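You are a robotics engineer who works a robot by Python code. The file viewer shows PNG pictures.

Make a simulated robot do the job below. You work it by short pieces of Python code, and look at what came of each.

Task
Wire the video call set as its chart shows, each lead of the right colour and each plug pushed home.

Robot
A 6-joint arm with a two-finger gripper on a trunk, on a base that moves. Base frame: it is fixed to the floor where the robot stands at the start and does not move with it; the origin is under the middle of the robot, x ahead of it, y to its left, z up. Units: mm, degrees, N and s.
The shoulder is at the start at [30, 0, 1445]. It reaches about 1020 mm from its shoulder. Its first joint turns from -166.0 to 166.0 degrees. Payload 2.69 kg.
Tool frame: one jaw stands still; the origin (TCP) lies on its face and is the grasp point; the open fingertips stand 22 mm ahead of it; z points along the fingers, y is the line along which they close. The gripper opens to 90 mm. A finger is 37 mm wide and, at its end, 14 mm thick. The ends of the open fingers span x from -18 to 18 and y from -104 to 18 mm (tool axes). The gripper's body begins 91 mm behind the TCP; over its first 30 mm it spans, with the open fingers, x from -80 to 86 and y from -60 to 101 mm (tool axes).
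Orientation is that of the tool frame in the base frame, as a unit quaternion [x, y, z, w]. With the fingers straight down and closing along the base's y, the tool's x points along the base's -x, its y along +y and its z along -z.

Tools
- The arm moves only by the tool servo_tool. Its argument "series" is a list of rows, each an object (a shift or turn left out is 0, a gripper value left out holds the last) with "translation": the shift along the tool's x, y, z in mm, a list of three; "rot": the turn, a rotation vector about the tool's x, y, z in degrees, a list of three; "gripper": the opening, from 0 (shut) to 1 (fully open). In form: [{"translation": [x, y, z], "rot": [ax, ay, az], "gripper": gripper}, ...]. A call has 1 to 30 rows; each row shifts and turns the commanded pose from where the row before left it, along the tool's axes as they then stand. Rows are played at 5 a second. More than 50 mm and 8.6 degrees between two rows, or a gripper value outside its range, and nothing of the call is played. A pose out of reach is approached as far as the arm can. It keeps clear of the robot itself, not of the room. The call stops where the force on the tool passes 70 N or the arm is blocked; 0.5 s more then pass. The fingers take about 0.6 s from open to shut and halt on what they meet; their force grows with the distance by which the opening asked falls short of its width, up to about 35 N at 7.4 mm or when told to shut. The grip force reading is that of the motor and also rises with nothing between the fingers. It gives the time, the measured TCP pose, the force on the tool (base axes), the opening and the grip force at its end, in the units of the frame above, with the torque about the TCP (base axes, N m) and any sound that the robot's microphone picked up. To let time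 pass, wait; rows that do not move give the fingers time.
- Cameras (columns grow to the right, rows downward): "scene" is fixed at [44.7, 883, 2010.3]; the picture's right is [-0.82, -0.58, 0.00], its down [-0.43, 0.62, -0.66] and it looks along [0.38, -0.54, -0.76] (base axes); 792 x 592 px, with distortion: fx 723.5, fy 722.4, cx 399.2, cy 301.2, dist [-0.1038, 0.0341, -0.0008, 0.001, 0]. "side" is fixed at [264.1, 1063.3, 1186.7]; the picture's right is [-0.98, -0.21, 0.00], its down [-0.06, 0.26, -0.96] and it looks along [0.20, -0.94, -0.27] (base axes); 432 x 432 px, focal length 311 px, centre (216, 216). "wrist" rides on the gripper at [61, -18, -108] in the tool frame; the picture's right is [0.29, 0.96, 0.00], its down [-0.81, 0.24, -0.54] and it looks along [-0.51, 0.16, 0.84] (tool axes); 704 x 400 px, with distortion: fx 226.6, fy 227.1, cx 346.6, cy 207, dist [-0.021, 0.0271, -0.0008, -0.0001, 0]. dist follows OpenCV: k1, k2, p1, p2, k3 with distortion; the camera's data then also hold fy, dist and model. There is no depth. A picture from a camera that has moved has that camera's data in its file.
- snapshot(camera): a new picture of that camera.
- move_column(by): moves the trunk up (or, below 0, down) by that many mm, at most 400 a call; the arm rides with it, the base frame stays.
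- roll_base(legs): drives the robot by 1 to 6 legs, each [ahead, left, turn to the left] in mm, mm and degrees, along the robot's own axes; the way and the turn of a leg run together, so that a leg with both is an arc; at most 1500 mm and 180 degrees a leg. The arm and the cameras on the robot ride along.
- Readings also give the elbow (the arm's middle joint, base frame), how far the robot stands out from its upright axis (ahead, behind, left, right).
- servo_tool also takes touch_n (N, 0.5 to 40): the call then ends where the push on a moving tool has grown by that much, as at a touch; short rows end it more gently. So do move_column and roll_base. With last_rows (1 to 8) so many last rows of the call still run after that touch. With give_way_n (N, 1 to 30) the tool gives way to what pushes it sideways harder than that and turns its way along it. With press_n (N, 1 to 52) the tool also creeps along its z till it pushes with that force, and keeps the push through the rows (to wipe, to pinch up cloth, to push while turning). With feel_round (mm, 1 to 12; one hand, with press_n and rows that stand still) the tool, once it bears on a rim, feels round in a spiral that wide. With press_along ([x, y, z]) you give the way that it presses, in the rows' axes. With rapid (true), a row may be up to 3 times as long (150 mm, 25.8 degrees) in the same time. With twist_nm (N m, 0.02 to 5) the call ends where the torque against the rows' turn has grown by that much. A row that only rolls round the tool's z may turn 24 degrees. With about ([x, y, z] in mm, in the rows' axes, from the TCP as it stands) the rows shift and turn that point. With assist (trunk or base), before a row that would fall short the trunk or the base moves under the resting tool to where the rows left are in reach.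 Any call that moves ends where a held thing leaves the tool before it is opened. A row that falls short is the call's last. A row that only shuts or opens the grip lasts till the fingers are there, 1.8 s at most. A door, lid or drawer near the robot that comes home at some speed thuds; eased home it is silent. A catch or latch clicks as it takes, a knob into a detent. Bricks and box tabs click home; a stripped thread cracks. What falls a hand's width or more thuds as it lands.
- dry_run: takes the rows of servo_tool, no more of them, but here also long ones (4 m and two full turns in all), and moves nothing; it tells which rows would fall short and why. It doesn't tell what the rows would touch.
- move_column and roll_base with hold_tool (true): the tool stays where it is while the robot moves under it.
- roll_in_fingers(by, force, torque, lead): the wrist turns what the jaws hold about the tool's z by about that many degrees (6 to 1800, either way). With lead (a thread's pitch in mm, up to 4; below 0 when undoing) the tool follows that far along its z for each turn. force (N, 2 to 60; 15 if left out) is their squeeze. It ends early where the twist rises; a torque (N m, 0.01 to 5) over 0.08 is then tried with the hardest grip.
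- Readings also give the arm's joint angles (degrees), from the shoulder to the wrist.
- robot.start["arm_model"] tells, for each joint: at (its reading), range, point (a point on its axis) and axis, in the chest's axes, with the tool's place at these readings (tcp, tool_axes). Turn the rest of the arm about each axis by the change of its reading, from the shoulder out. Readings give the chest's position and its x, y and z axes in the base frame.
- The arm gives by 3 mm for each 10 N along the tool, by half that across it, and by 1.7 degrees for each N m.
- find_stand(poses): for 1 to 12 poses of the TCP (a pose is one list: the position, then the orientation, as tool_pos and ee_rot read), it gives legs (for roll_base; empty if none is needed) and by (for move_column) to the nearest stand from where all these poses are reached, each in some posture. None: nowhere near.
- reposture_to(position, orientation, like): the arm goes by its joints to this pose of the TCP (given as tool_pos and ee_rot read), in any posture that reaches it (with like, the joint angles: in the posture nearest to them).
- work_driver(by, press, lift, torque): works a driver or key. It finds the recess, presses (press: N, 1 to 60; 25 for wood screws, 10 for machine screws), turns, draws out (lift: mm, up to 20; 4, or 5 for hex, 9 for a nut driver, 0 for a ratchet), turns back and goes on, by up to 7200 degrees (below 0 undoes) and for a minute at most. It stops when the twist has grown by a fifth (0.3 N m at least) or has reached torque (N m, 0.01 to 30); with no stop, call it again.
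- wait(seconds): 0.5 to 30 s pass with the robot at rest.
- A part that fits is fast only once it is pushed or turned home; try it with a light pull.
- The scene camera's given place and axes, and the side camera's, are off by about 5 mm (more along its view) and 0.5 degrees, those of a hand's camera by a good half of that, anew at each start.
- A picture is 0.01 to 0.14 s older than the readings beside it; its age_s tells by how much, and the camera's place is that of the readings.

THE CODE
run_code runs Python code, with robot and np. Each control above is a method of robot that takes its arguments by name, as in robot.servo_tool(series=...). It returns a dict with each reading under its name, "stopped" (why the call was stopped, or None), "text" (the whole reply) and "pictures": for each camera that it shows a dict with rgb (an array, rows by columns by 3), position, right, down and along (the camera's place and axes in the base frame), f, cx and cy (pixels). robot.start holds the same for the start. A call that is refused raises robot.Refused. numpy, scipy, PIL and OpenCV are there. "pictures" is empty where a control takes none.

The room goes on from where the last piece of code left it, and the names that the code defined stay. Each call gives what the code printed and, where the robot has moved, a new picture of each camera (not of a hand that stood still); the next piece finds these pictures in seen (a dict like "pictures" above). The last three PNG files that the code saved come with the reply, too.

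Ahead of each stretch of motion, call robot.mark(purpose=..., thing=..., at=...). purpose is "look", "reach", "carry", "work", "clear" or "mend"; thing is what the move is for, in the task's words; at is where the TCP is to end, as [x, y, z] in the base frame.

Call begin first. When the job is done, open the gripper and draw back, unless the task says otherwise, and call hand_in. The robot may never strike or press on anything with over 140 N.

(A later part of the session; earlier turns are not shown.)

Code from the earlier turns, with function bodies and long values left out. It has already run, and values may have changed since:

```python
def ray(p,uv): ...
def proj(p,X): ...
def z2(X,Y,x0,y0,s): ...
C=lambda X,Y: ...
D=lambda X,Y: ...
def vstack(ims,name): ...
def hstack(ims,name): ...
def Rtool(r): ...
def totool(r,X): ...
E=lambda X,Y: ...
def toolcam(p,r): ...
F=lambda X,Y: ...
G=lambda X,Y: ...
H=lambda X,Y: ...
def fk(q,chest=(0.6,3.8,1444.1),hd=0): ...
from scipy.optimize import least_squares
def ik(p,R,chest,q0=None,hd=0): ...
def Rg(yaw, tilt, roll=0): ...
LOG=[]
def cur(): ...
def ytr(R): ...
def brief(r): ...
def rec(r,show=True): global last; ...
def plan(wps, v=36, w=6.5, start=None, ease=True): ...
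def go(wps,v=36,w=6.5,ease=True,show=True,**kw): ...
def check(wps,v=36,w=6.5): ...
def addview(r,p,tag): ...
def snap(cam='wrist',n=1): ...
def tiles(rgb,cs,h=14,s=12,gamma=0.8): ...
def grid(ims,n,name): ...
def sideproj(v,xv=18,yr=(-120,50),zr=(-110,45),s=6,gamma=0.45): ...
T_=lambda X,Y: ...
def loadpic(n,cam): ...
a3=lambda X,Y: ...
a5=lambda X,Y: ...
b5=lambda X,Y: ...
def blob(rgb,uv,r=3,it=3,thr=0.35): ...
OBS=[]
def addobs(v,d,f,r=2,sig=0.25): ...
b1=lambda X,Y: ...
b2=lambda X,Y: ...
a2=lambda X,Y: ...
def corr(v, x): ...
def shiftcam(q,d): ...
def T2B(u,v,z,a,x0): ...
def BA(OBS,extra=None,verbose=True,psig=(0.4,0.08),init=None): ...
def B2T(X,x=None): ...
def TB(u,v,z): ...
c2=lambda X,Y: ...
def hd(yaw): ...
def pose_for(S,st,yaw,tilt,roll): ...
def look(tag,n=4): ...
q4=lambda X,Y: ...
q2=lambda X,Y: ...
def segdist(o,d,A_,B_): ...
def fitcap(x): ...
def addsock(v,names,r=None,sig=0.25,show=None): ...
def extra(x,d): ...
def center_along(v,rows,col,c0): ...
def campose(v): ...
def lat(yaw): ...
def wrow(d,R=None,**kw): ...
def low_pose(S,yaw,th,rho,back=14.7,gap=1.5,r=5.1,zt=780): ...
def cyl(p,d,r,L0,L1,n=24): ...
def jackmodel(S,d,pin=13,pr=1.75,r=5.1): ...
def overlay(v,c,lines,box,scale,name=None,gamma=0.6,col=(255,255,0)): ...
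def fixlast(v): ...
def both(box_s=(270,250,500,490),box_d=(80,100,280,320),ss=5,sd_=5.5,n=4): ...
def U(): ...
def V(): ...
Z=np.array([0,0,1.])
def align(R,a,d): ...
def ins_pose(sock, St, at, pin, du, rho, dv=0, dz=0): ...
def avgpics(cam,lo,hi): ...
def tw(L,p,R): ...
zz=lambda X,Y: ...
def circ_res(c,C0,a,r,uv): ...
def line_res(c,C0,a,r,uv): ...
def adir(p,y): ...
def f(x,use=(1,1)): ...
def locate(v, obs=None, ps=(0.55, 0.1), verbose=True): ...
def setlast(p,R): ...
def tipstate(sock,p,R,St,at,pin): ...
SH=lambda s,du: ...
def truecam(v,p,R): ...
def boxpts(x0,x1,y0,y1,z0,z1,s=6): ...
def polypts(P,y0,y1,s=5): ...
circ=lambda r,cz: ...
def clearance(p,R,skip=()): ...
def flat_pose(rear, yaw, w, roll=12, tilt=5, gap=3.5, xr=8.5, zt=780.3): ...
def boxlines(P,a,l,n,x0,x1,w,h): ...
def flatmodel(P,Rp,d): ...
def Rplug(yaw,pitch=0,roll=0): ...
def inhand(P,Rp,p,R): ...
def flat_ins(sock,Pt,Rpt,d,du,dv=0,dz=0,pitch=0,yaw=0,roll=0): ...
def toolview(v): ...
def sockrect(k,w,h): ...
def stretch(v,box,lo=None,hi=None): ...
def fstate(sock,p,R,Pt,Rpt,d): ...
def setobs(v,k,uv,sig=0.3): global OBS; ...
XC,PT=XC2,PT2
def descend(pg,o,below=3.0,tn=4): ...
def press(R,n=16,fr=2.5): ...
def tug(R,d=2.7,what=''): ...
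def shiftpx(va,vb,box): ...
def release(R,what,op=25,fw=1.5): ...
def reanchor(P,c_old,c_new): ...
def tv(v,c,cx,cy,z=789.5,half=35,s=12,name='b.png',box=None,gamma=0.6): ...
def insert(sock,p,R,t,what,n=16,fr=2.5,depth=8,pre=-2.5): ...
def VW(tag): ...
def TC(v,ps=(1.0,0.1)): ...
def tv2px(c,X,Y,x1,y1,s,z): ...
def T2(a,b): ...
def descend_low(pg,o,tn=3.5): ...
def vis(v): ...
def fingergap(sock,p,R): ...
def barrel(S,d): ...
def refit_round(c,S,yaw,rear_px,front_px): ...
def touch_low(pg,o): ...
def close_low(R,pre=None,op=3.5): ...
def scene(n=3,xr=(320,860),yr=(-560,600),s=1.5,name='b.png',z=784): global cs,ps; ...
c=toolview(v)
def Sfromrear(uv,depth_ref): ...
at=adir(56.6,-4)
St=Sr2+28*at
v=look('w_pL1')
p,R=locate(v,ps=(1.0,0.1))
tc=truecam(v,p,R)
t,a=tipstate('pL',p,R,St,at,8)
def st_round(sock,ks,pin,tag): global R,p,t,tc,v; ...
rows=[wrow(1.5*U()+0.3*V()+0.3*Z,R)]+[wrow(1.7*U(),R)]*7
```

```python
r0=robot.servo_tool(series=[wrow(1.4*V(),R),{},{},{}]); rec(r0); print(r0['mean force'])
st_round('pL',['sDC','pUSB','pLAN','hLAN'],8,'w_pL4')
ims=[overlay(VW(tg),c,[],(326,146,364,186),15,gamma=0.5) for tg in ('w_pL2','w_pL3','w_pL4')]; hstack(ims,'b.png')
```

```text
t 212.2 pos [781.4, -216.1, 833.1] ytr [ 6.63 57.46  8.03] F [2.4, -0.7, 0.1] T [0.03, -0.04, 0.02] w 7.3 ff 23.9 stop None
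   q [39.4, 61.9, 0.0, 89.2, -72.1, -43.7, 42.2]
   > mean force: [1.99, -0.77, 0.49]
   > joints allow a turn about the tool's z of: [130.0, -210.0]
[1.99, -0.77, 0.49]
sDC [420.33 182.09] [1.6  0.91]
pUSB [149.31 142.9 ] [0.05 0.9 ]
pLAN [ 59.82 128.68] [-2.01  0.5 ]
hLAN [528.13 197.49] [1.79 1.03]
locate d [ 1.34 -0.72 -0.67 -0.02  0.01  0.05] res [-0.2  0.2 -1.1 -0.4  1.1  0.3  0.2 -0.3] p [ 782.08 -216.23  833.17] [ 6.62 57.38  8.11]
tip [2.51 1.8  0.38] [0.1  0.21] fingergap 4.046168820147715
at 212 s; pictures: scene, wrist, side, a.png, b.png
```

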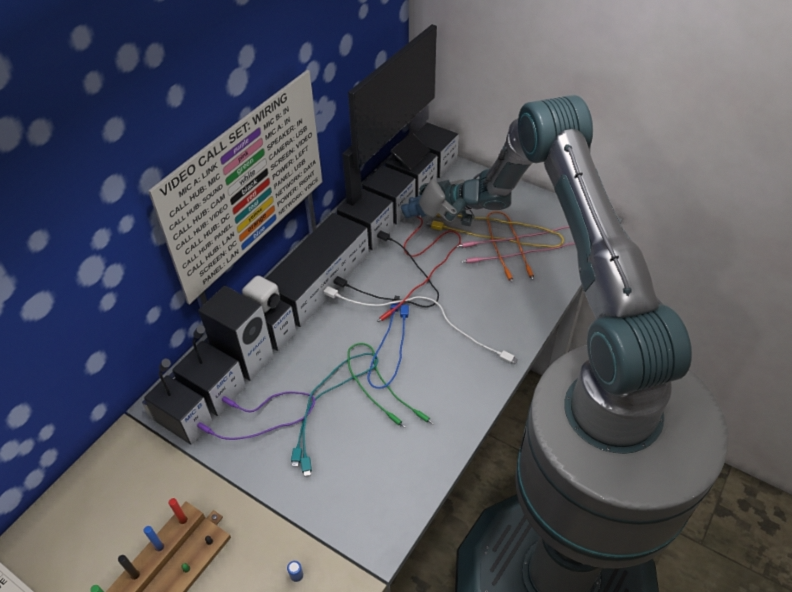

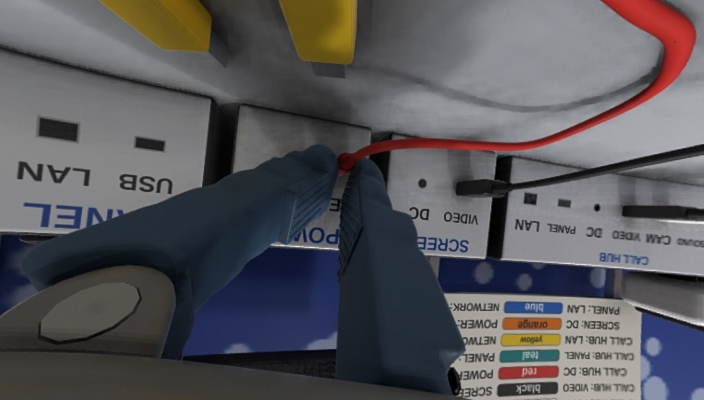

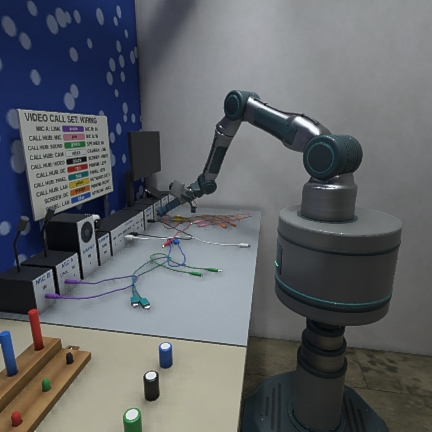

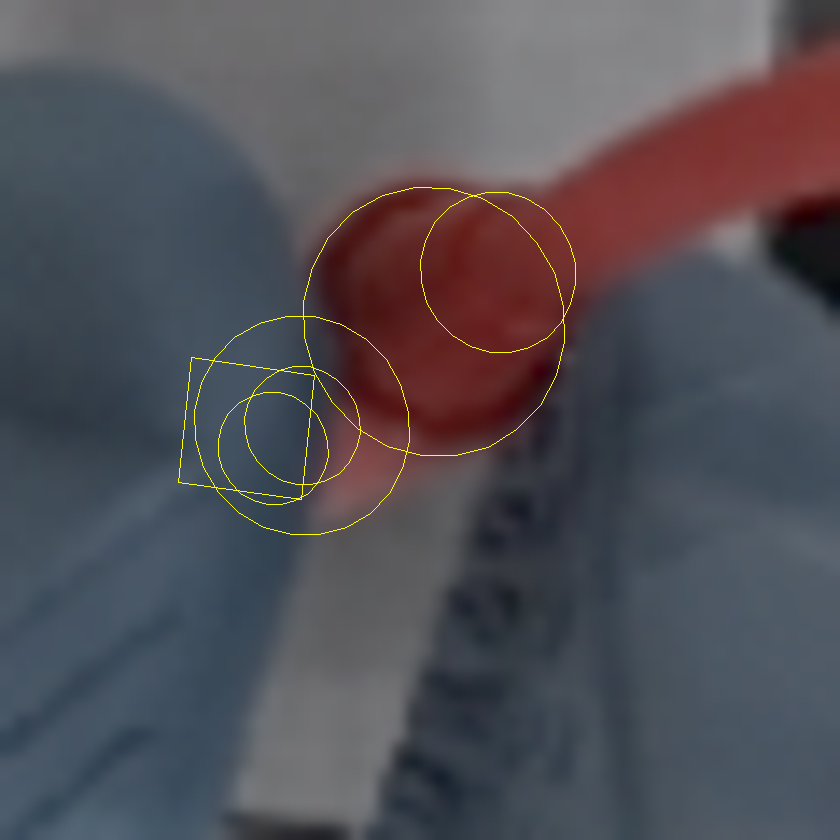

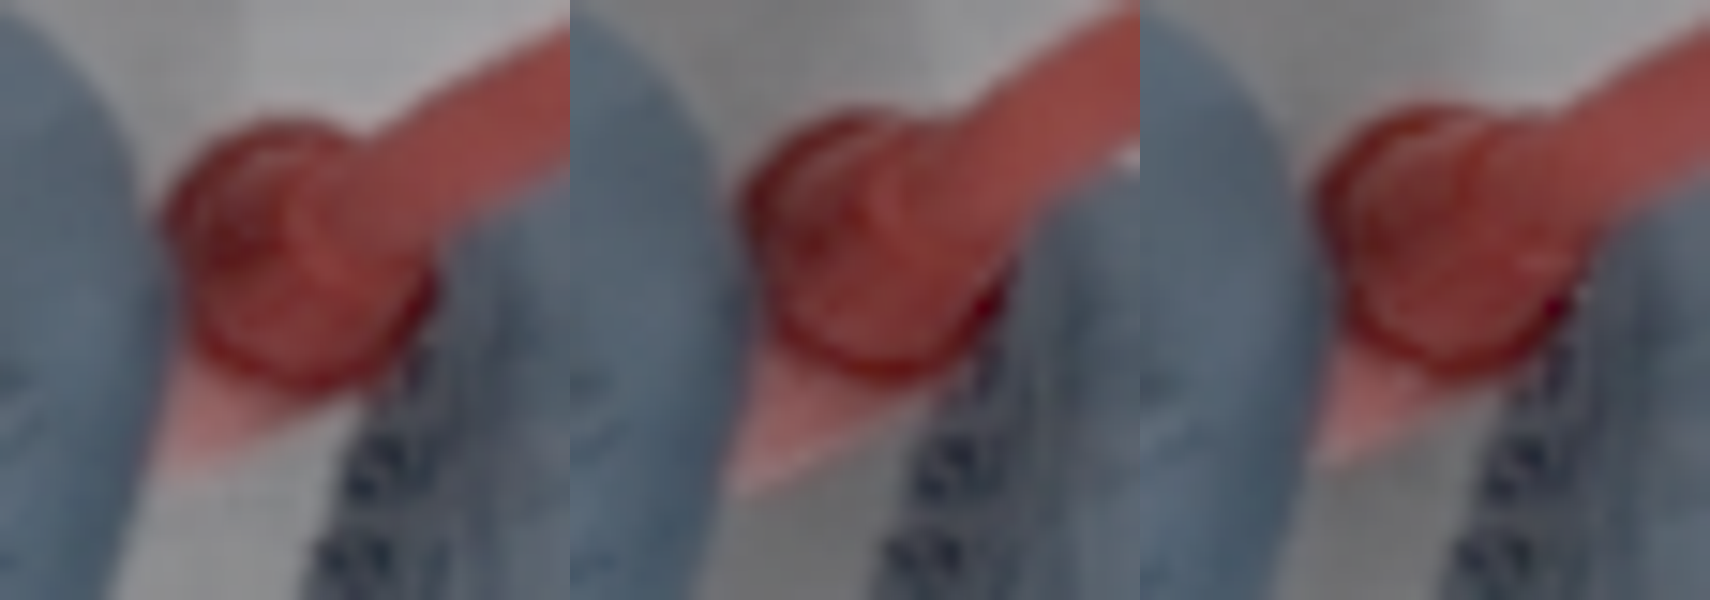

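```python
for i,r_ in enumerate(LOG):
    p_=np.array(r_['tool_pos'])
    ks=[k for k in ('micB','link','hVID','sVID','hCAM','pL') if abs((p_-PT[k])@V())<16 and -60<(p_-PT[k])@U() and p_[2]<850]
    if ks:
        k=ks[0]; d=p_-PT[k]; txt=[l for l in r_['text'].split('\n') if any(w in l for w in ('snap','sound','stopped','sank','went','click'))]
        print(i,k,'t',r_['clock'],'uvz',np.round([d@U(),d@V(),d[2]],1),'tilt',round(ytr(Rtool(r_))[1],1),'F',r_.get('mean force',r_['wrist_force']),'w',r_['width'],[x[:150] for x in txt])
```

```text
18 micB t 41.8 uvz [-53.3   2.3  18.2] tilt 57.7 F [-0.3, -0.1, 0.0] w 8.0 []
19 micB t 43.4 uvz [-41.1   4.9  17.6] tilt 58.8 F [-0.2, -0.7, -0.2] w 8.0 []
20 micB t 45.8 uvz [-32.3   4.   18.6] tilt 58.9 F [3.5, -1.7, 0.2] w 8.0 ["stopped in row 8: the force on the tool changed by as much as was asked; the commanded pose now lies on the row's line, as far along as the tool got"]
21 micB t 47.5 uvz [-28.2   3.8  17.6] tilt 58.3 F [-9.3, -0.2, 0.9] w 7.2 []
22 micB t 48.9 uvz [-26.    3.7  17.5] tilt 58.3 F [-17.21, -2.19, 0.92] w 7.2 []
23 micB t 49.8 uvz [-22.8   3.5  17.5] tilt 58.7 F [-6.9, 0.0, 0.3] w 15.4 []
24 micB t 51.0 uvz [-32.3   5.4   8.5] tilt 58.8 F [0.7, 1.8, 0.1] w 15.4 []
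25 micB t 53.1 uvz [-29.8   6.4   8.6] tilt 58.5 F [-12.07, -0.74, 3.11] w 9.1 ['heard: snap']
26 micB t 54.0 uvz [-28.1   5.5   8. ] tilt 58.8 F [3.95, 1.56, 0.43] w 9.1 []
27 micB t 55.1 uvz [-28.1   5.5   8. ] tilt 58.8 F [0.4, -0.1, -0.2] w 16.3 []
34 hCAM t 71.3 uvz [-42.    6.2  15.9] tilt 4.9 F [-0.5, 0.0, 0.1] w 16.1 []
35 hCAM t 72.3 uvz [-35.5   6.9  18.2] tilt 5.2 F [-1.2, -1.4, 0.8] w 16.1 []
36 hCAM t 72.8 uvz [-33.5   5.8  18.1] tilt 5.1 F [1.4, 0.1, -0.7] w 16.1 []
37 hCAM t 76.4 uvz [-23.6   6.7  18.8] tilt 2.3 F [-7.14, -0.1, 0.36] w 16.1 ['the tool went since the first touch: [7.5, 1.0, 1.1]', 'heard: snap', 'stopped in row 10: it sank and bears again, or is held from two sides; the commanded pose is now the measured one']
38 hCAM t 77.9 uvz [-25.4   6.2  19.6] tilt 2.6 F [9.38, 0.64, -3.17] w 16.1 []
39 hCAM t 79.0 uvz [-25.3   6.2  19.9] tilt 1.8 F [-8.65, -0.14, 1.66] w 16.1 []
40 hCAM t 80.1 uvz [-23.3   6.8  19.3] tilt 1.4 F [-19.65, -2.02, 5.01] w 16.1 []
41 hCAM t 81.7 uvz [-24.4   6.   18.8] tilt 2.2 F [-0.8, 1.9, 0.8] w 24.7 []
45 hVID t 88.9 uvz [-40.    7.7  16.6] tilt 5.0 F [-0.6, -0.7, -0.5] w 15.7 []
46 hVID t 89.6 uvz [-36.1   7.9  16. ] tilt 5.2 F [-0.1, -1.2, 0.1] w 15.7 []
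47 hVID t 93.1 uvz [-25.7   7.6  18. ] tilt 2.4 F [-7.41, 0.06, 1.36] w 15.7 ['the tool went since the first touch: [7.5, 0.1, 1.4]', 'heard: snap', 'stopped in row 10: it sank and bears again, or is held from two sides; the commanded pose is now the measured one']
48 hVID t 94.1 uvz [-26.6   7.   18.5] tilt 2.8 F [4.34, 0.51, 0.59] w 15.7 []
49 hVID t 95.0 uvz [-26.4   8.1  17.6] tilt 2.8 F [0.6, -0.3, -0.9] w 24.8 []
59 sVID t 111.6 uvz [-37.3   5.1  17.5] tilt 6.2 F [0.0, 0.9, -0.9] w 14.9 []
60 sVID t 112.0 uvz [-32.1   4.1  20.6] tilt 6.4 F [0.1, -0.4, -0.7] w 14.9 []
61 sVID t 116.4 uvz [-20.6   3.3  21.9] tilt 1.6 F [-8.6, -0.26, 0.89] w 14.9 ['the tool went since the first touch: [8.3, 0.3, 1.9]', 'heard: snap', 'stopped in row 10: it sank and bears again, or is held from two sides; the commanded pose is now the measured one']
62 sVID t 117.5 uvz [-19.8   3.9  21. ] tilt 2.3 F [4.19, -1.46, -0.06] w 14.9 []
63 sVID t 118.2 uvz [-21.7   4.8  21. ] tilt 1.9 F [-0.5, -0.3, -0.7] w 21.7 []
85 link t 158.1 uvz [-43.5   4.1  18.5] tilt 58.1 F [-0.3, 0.5, -0.7] w 8.0 []
86 link t 160.3 uvz [-28.3   3.8  18.7] tilt 57.9 F [-2.1, -0.2, -0.3] w 8.0 []
87 link t 161.8 uvz [-26.5   4.5  19.5] tilt 57.9 F [-1.5, 0.3, 0.9] w 14.3 []
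88 link t 163.5 uvz [-32.8   4.9   8.5] tilt 58.5 F [-0.3, 0.6, 1.3] w 14.3 []
89 link t 164.3 uvz [-34.    6.2   8.9] tilt 58.6 F [0.36, 2.46, 0.6] w 9.1 []
90 link t 166.2 uvz [-27.    5.7   8.8] tilt 58.2 F [-10.28, 2.05, 1.32] w 9.1 ['heard: snap']
91 link t 167.3 uvz [-25.2   5.7   9.2] tilt 58.5 F [1.22, 3.85, -0.09] w 9.1 []
92 link t 168.0 uvz [-25.2   5.6   9.2] tilt 58.5 F [4.88, 4.21, 0.02] w 9.1 []
93 link t 168.7 uvz [-26.1   5.2   8.9] tilt 58.4 F [0.2, 3.1, -1.6] w 16.4 []
103 pL t 208.1 uvz [-39.2   1.   17.8] tilt 57.3 F [0.2, 0.2, -0.3] w 8.0 []
104 pL t 209.3 uvz [-38.1   3.6  17.9] tilt 57.4 F [-0.3, 0.6, -0.7] w 8.0 []
105 pL t 211.3 uvz [-31.    4.   18.1] tilt 57.3 F [0.7, -0.7, -0.5] w 7.8 ["stopped in row 7: the force on the tool changed by as much as was asked; the commanded pose now lies on the row's line, as far along as the tool got"]
106 pL t 212.2 uvz [-31.1   5.7  18.6] tilt 57.4 F [1.99, -0.77, 0.49] w 7.3 []
at 212 s; pictures: none, as the robot has not moved
```

```python
rows=[wrow(1.0*U()-1.5*V()-0.7*Z,R)]+[wrow(1.5*U(),R)]*5+[{},{}]
r=rec(robot.servo_tool(series=rows,touch_n=16))
st_round('pL',['sDC','pUSB','pLAN','hLAN'],8,'w_pL5')
```

```text
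t 214.3 pos [783.8, -217.0, 829.1] ytr [ 6.25 56.36  8.25] F [-2.9, 1.1, 2.0] T [-0.03, 0.03, 0.01] w 6.5 ff 20.6 stop stopped in row 8: the force on the tool changed by as much as was asked; the commanded pose now lies on the row's line, as far along as the tool got
   q [39.2, 62.4, 0.0, 88.2, -73.5, -42.7, 44.0]
   > mean force: [-14.83, -0.7, 0.08]
   > joints allow a turn about the tool's z of: [120.0, -210.0]
   > stopped in row 8: the force on the tool changed by as much as was asked; the commanded pose now lies on the row's line, as far along as the tool got
sDC [423.35 187.44] [0.51 0.84]
pUSB [149.77 150.26] [-0.46  1.17]
pLAN [ 59.54 136.91] [-2.42  0.95]
hLAN [532.12 202.03] [0.68 0.86]
locate d [ 0.76 -0.22 -0.7   0.02  0.02  0.06] res [ 0.1  0.3 -1.2 -0.4  1.2  0.1  0.1 -0.2] p [ 783.97 -217.22  829.58] [ 6.39 56.37  8.36]
tip [ 4.02  0.73 -3.81] [ 0.01 -0.8 ] fingergap 2.1739519334860606
at 214 s; pictures: scene, wrist, side, a.png
```

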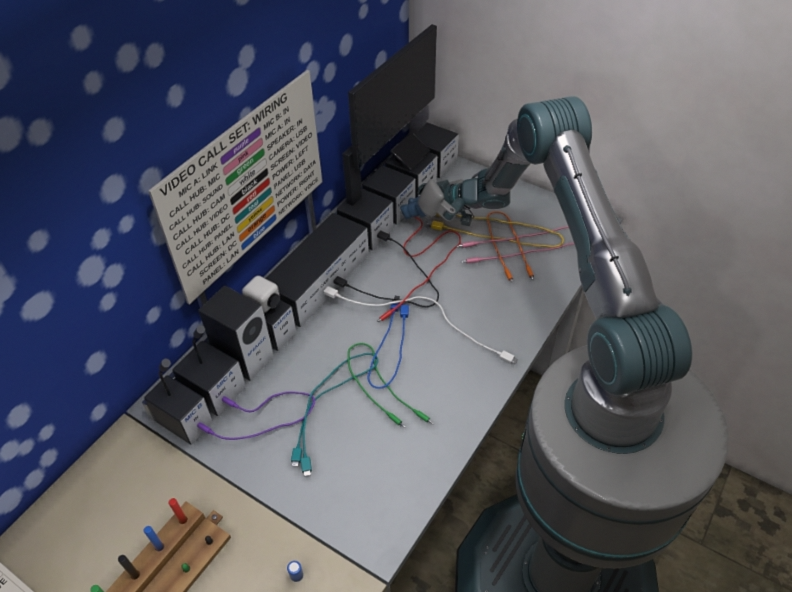

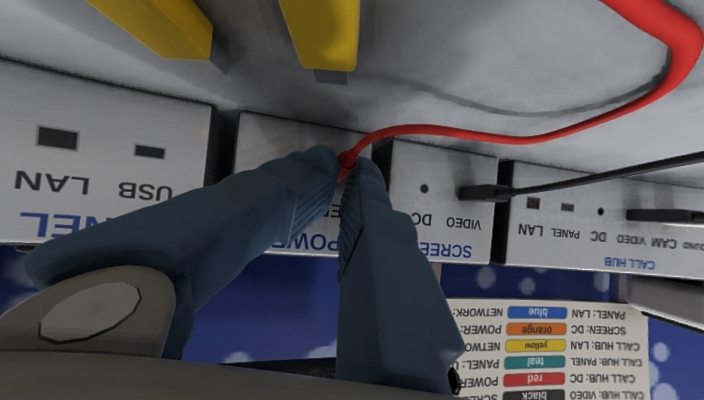

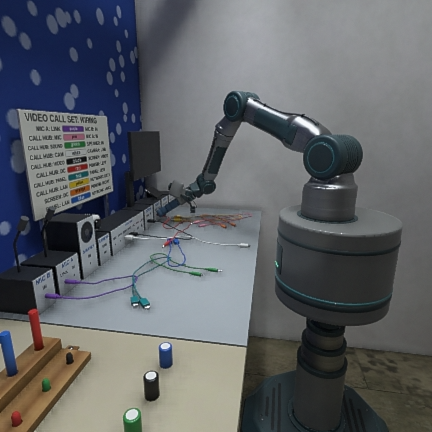

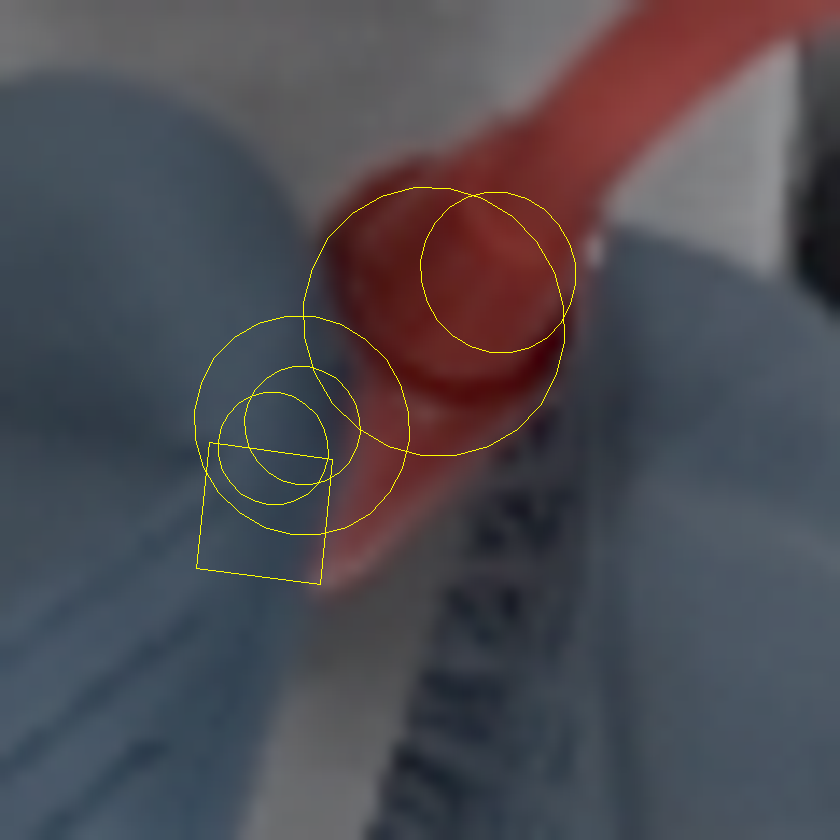

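```python
robot.mark(purpose='mend',thing='level the cocked red plug in POWER: LEFT',at=(p+[0,0,4]).tolist())
rows=[wrow(2.0*Z-0.3*V(),R)]*2+[{},{},{}]
r=rec(robot.servo_tool(series=rows))
st_round('pL',['sDC','pUSB','pLAN','hLAN'],8,'w_pL6')
ims=[overlay(VW(tg),TC(VW(tg)),sockrect('pL',5.5,5.5),(324,146,362,188),12,gamma=0.5) for tg in ('w_pL2','w_pL3','w_pL5','w_pL6')]; hstack(ims,'b.png')
```

```text
t 215.9 pos [785.2, -216.8, 833.9] ytr [ 6.37 56.43  8.45] F [-0.7, 0.3, 0.2] T [0.02, -0.01, 0.02] w 3.9 ff 0.3 stop stopped in row 5: the held thing left the tool; the commanded pose is now the measured one
   q [39.1, 61.9, 0.0, 88.2, -74.0, -42.6, 44.7]
   > mean force: [-1.08, 0.07, 0.38]
   > joints allow a turn about the tool's z of: [120.0, -210.0]
   > stopped in row 5: the held thing left the tool; the commanded pose is now the measured one
sDC [425.25 182.37] [ 0.42 -0.5 ]
pUSB [149.84 143.56] [-1.05 -0.58]
pLAN [ 58.42 129.36] [-3.63 -1.14]
hLAN [534.45 197.54] [ 0.47 -0.5 ]
locate d [ 0.87 -0.07  0.16  0.05 -0.01  0.09] res [-0.1  0.1 -1.3 -0.5  1.3  0.2  0.3  0.2] p [ 785.35 -217.36  834.14] [ 6.43 56.37  8.44]
tip [5.39 0.59 0.74] [ 0.06 -0.82] fingergap 0.7991315337755113
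at 216 s; pictures: scene, wrist, side, a.png, b.png
```

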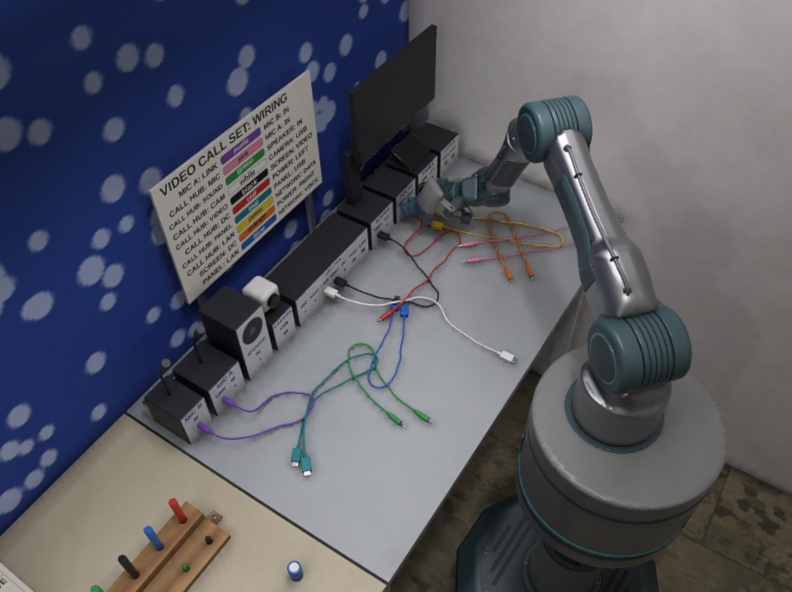

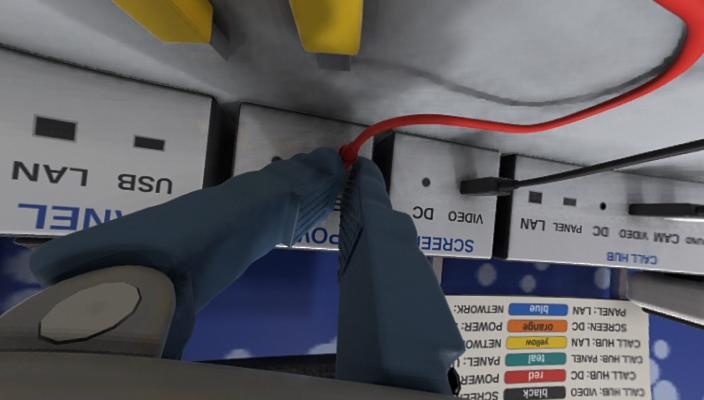

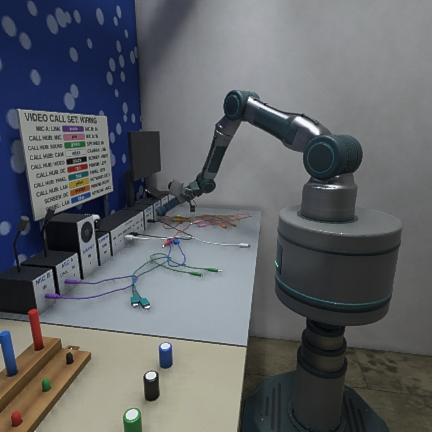

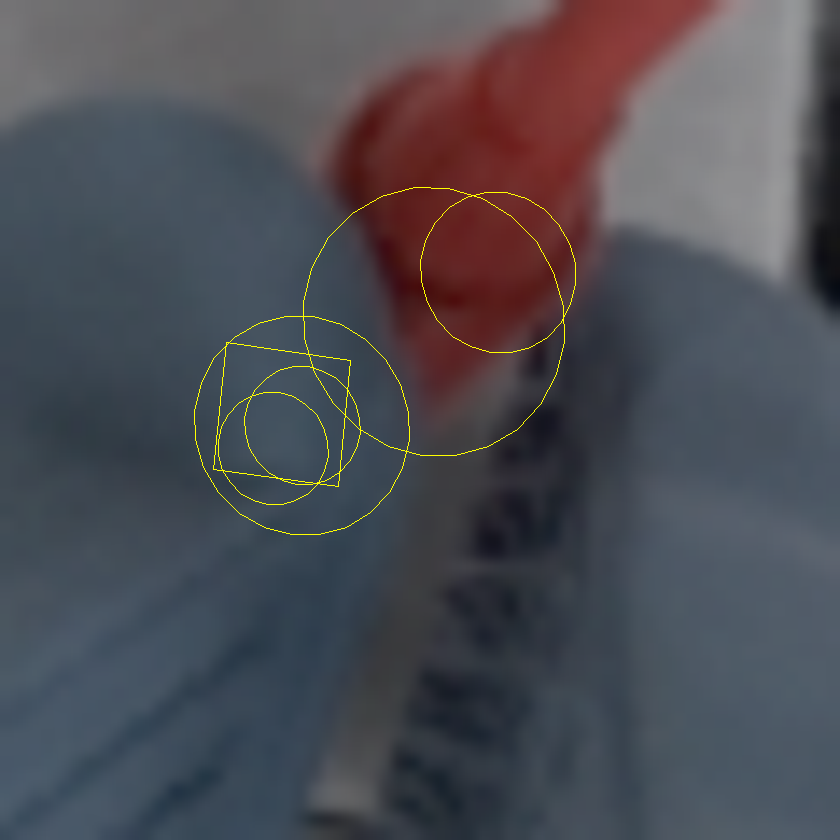

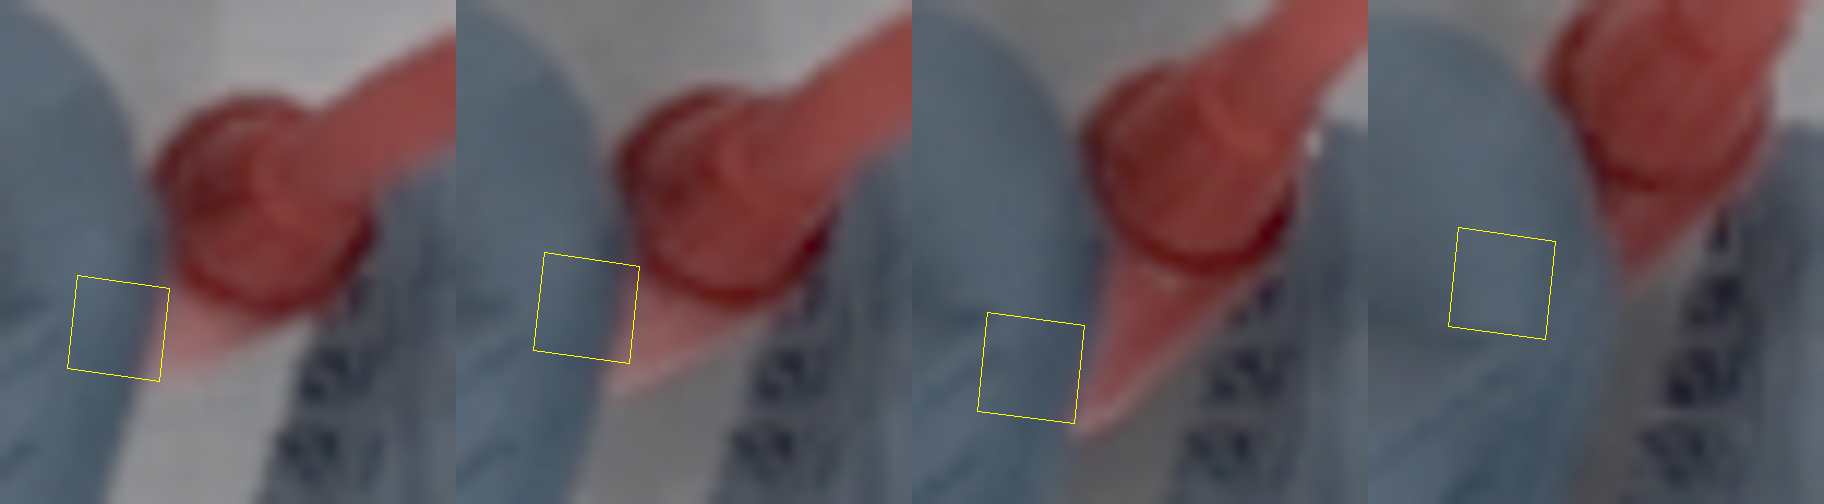

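```python
robot.mark(purpose='mend',thing='regrip red plug in POWER: LEFT',at=(p-3*U()+1.5*V()).tolist())
rows=[wrow(1.5*V()-0.5*U(),R,gripper=16/90),{},wrow(-3*U(),R)]
r=rec(robot.servo_tool(series=rows))
v=look('w_pL7',6); addsock(v,['sDC','pUSB','pLAN','hLAN']); p,R=locate(v,ps=(1.0,0.1)); tc=truecam(v,p,R); setlast(p,R)
overlay(v,tc,sockrect('pL',5.5,5.5),(310,125,375,190),14,'a.png',gamma=0.5)
```

```text
t 216.7 pos [781.7, -214.7, 834.0] ytr [ 6.36 56.38  8.45] F [-0.1, -0.5, 0.3] T [-0.02, 0.01, -0.01] w 15.9 ff 0.0 stop None
   q [39.2, 61.5, 0.0, 89.2, -73.6, -42.8, 44.1]
   > joints allow a turn about the tool's z of: [120.0, -210.0]
sDC [419.39 180.81] [1.09 1.19]
pUSB [147.88 143.23] [0.84 1.39]
pLAN [ 58.19 129.49] [-0.62  1.15]
hLAN [527.59 195.6 ] [0.88 1.25]
locate d [ 0.67 -0.8  -0.8  -0.03  0.02  0.07] res [-0.2  0.1 -1.3 -0.4  1.2  0.3  0.4 -0.3] p [ 781.56 -215.52  834.08] [ 6.41 56.35  8.54]
at 217 s; pictures: scene, wrist, side, a.png
```

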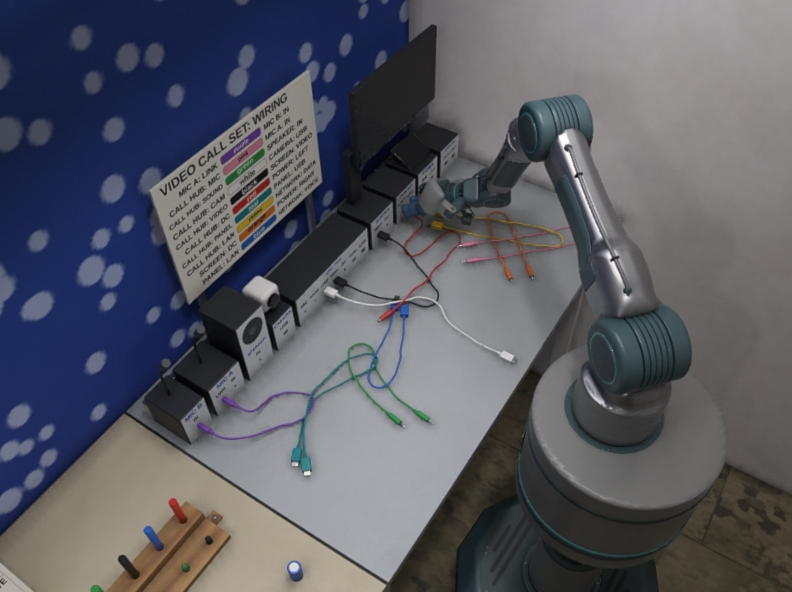

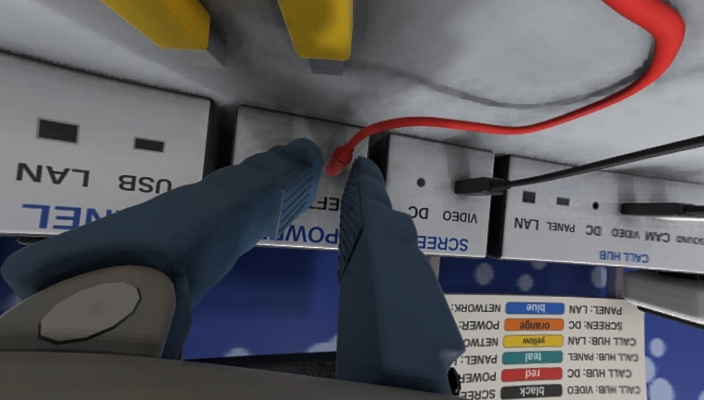

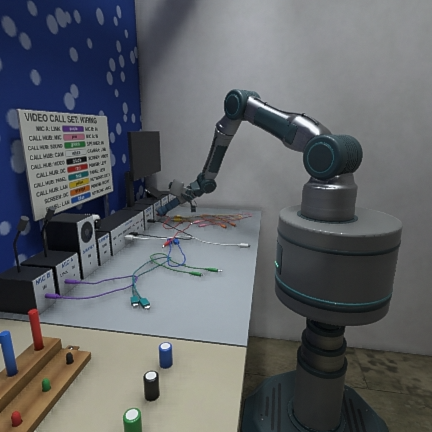

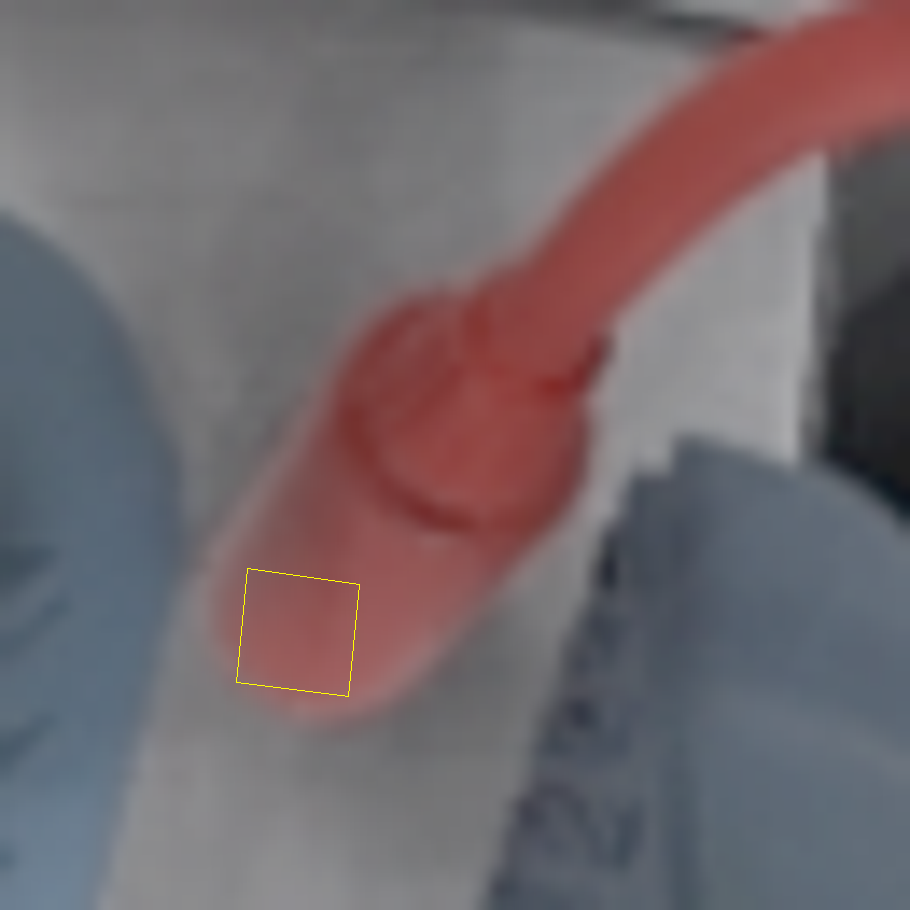

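```python
def fit_in_socket(tc,sock,rear_px,front_px,L=28,g0=3,sg=2.0):
    def mod(x):
        d=Rplug(XC[18]+x[0],x[1])[:,0]; M=PT[sock]+x[3]*V()+x[4]*Z; S=M-x[2]*d; return S,d
    def f(x):
        S,d=mod(x); return np.r_[(proj(tc,S-L*d)-rear_px)/0.3,(proj(tc,S)-front_px)/0.3,x[3]/0.35,x[4]/0.35,(x[2]-g0)/sg]
    s=least_squares(f,[0,0,g0,0,0]); print('yaw,pitch(+down),gap,dv,dz',s.x.round(2),'res',s.fun.round(1)); return mod(s.x)+(s.x,)
S,d,x=fit_in_socket(tc,'pL',z2(462,412,310,125,14),z2(318,618,310,125,14))
overlay(v,tc,jackmodel(S,d,8,2.75,5.1),(310,125,375,190),14,'a.png',gamma=0.5)
print(R.T@(S-28*d-p), R.T@d)
```

```text
yaw,pitch(+down),gap,dv,dz [-1.59 -7.47  3.24  0.25  0.12] res [ 0.   0.  -0.4 -0.3  0.7  0.3  0.1]
[18.48 -8.75 12.67] [-0.67 -0.08  0.74]
at 217 s; pictures: a.png
```

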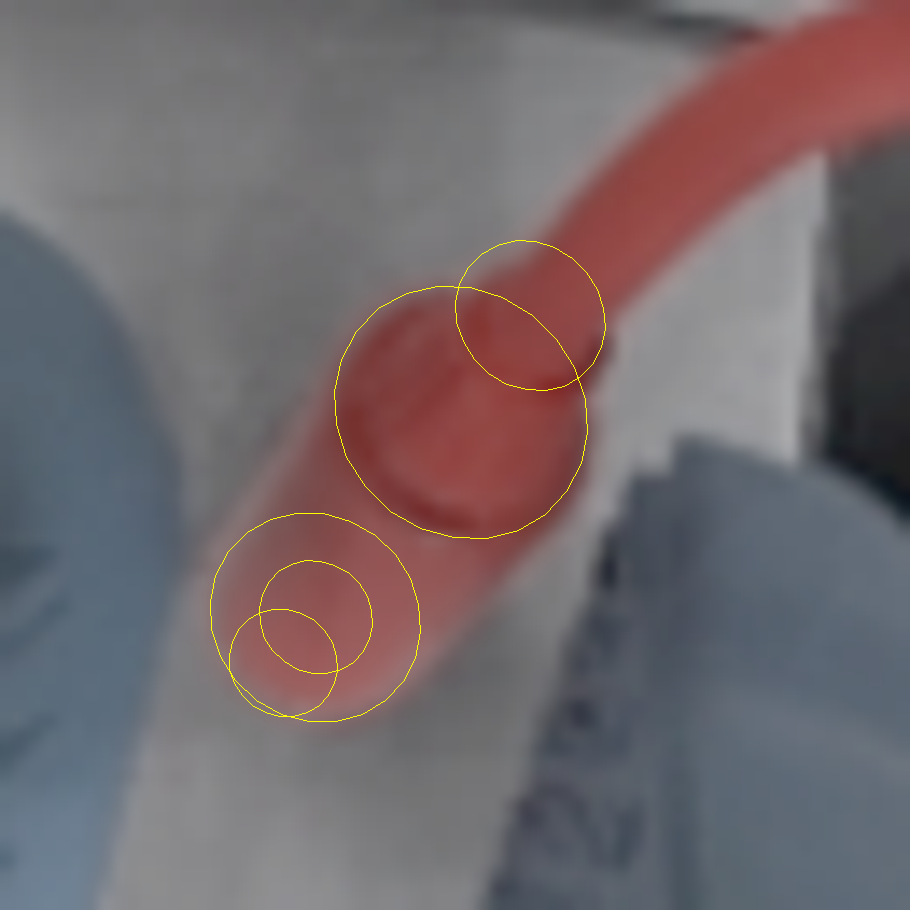

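```python
def grip_pose(S,d,rear_t,p_,rho,L=28):
    a=adir(p_,0); yaw=np.degrees(np.arctan2(d[1],d[0])); pit=np.degrees(np.arcsin(d[2]))
    R_=align(Rg(yaw,p_+pit,rho),a,d); return (S-L*d)-R_@np.array(rear_t,float),ytr(R_)
pg,og=grip_pose(S,d,(4.5,-6.9,8.5),49,8); pm,om=grip_pose(S,d,(11,-8.0,11.5),49,8)
print(p,ytr(R)); print(pm,om); print(pg,og,clearance(pg,Rg(*og)),fingergap('pL',pg,Rg(*og)))
robot.mark(purpose='mend',thing='regrip red plug in POWER: LEFT',at=pg.tolist())
r=go([(pm,om),(pg,og)],v=6,w=2.5,ease=False)
v=look('w_pL8',6); addsock(v,['sDC','pUSB','pLAN','hLAN']); p,R=locate(v,ps=(1.0,0.1)); tc=truecam(v,p,R); setlast(p,R)
print(R.T@(S-28*d-p), R.T@d)
overlay(v,tc,jackmodel(S,d,8,2.75,5.1),(305,140,370,205),14,'a.png',gamma=0.5)
```

```text
[ 781.56 -215.52  834.08] [ 6.41 56.35  8.54]
[ 778.74 -215.1   827.09] [ 1.9  56.54  7.86]
[ 777.67 -215.25  819.93] [ 1.9  56.54  7.86] [(np.float64(29.3), 'cam', 'table'), (np.float64(32.3), 'finger', 'table'), (np.float64(50.2), 'finger', 'boxes')] 8.247249318953113
t 218.0 pos [777.0, -216.3, 820.2] ytr [ 2.05 56.77  7.89] F [-0.9, 2.0, 1.5] T [0.0, 0.02, 0.01] w 15.9 ff 0.1 stop None
   q [38.5, 62.1, 0.0, 91.7, -64.2, -41.8, 37.4]
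   > joints allow a turn about the tool's z of: [130.0, -210.0]
   rows 4 err [-0.67 -1.05  0.27] [0.15 0.23 0.03]
sDC [423.32 201.89] [-0.35 -0.44]
pUSB [167.74 171.4 ] [-1.26 -0.91]
pLAN [ 97.21 162.68] [-2.9  -1.14]
hLAN [540.89 215.74] [-0.73 -4.87]
locate d [ 0.59  0.38  0.3  -0.03 -0.01  0.07] res [ 0.2 -0.1 -1.2  0.1  1.2  0.2] p [ 777.42 -216.18  820.36] [ 2.02 56.62  7.95]
[ 4.82 -6.07  9.02] [-0.66 -0.    0.76]
at 218 s; pictures: scene, wrist, side, a.png
```

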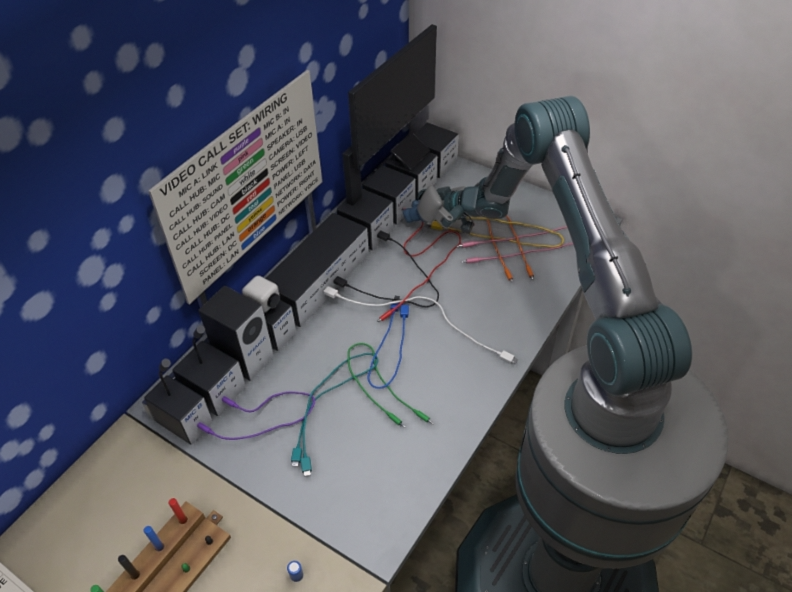

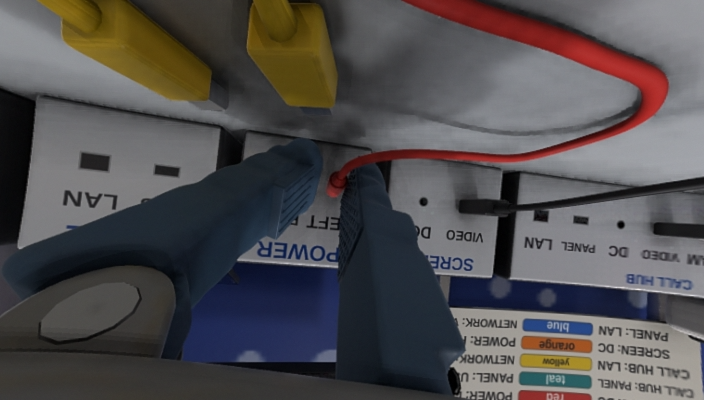

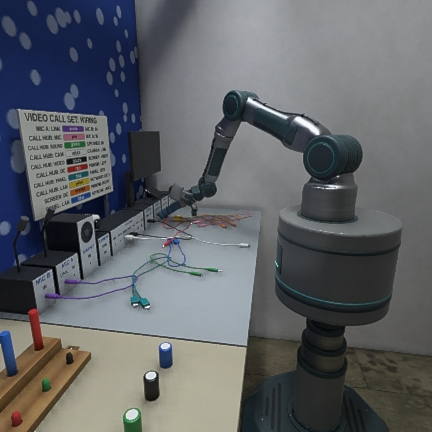

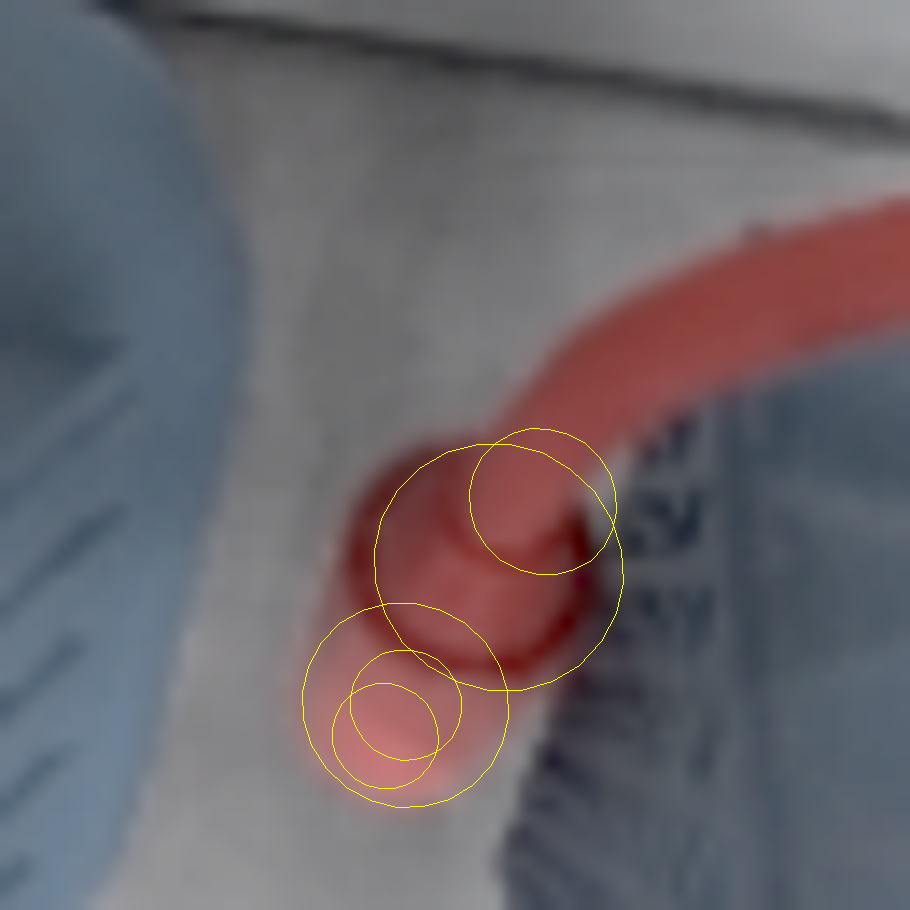

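```python
S,d,x=fit_in_socket(tc,'pL',z2(470,558,305,140,14),z2(400,708,305,140,14))
M=PT['pL']+1.0*U()
rv=np.cross(d,U()); rv=rv/np.linalg.norm(rv)*np.degrees(np.arccos(d@U())); print(rv)
r=rec(robot.servo_tool(series=[{'gripper':0},{}]))
v=look('w_pL9',6); addsock(v,['sDC','pUSB','pLAN']); p,R=locate(v,ps=(1.0,0.1)); tc=truecam(v,p,R); setlast(p,R)
overlay(v,tc,jackmodel(S,d,8,2.75,5.1),(305,140,370,205),14,'a.png',gamma=0.5)
```

```text
yaw,pitch(+down),gap,dv,dz [ 0.24 -8.25  2.4   0.09  0.12] res [ 0.   0.  -0.1 -0.2  0.3  0.3 -0.3]
[-0.35  8.25 -0.24]
t 218.7 pos [777.0, -214.7, 821.2] ytr [ 2.24 56.53  8.04] F [0.3, 3.3, -0.1] T [0.03, 0.06, 0.16] w 8.8 ff 34.3 stop None
   q [38.5, 62.1, 0.0, 91.6, -64.7, -41.8, 37.9]
   > mean force: [0.01, 1.7, 0.05]
   > joints allow a turn about the tool's z of: [130.0, -210.0]
sDC [420.66 202.19] [ 1.26 -0.98]
pUSB [164.67 172.36] [-1.26 -1.73]
pLAN [ 93.32 163.74] [-3.45 -2.1 ]
locate d [ 1.5  -0.06  0.71 -0.03 -0.02  0.  ] res [-0.2 -0.1  0.2  0.3] p [ 777.76 -215.26  820.3 ] [ 2.17 56.57  8.09]
at 219 s; pictures: scene, wrist, side, a.png
```

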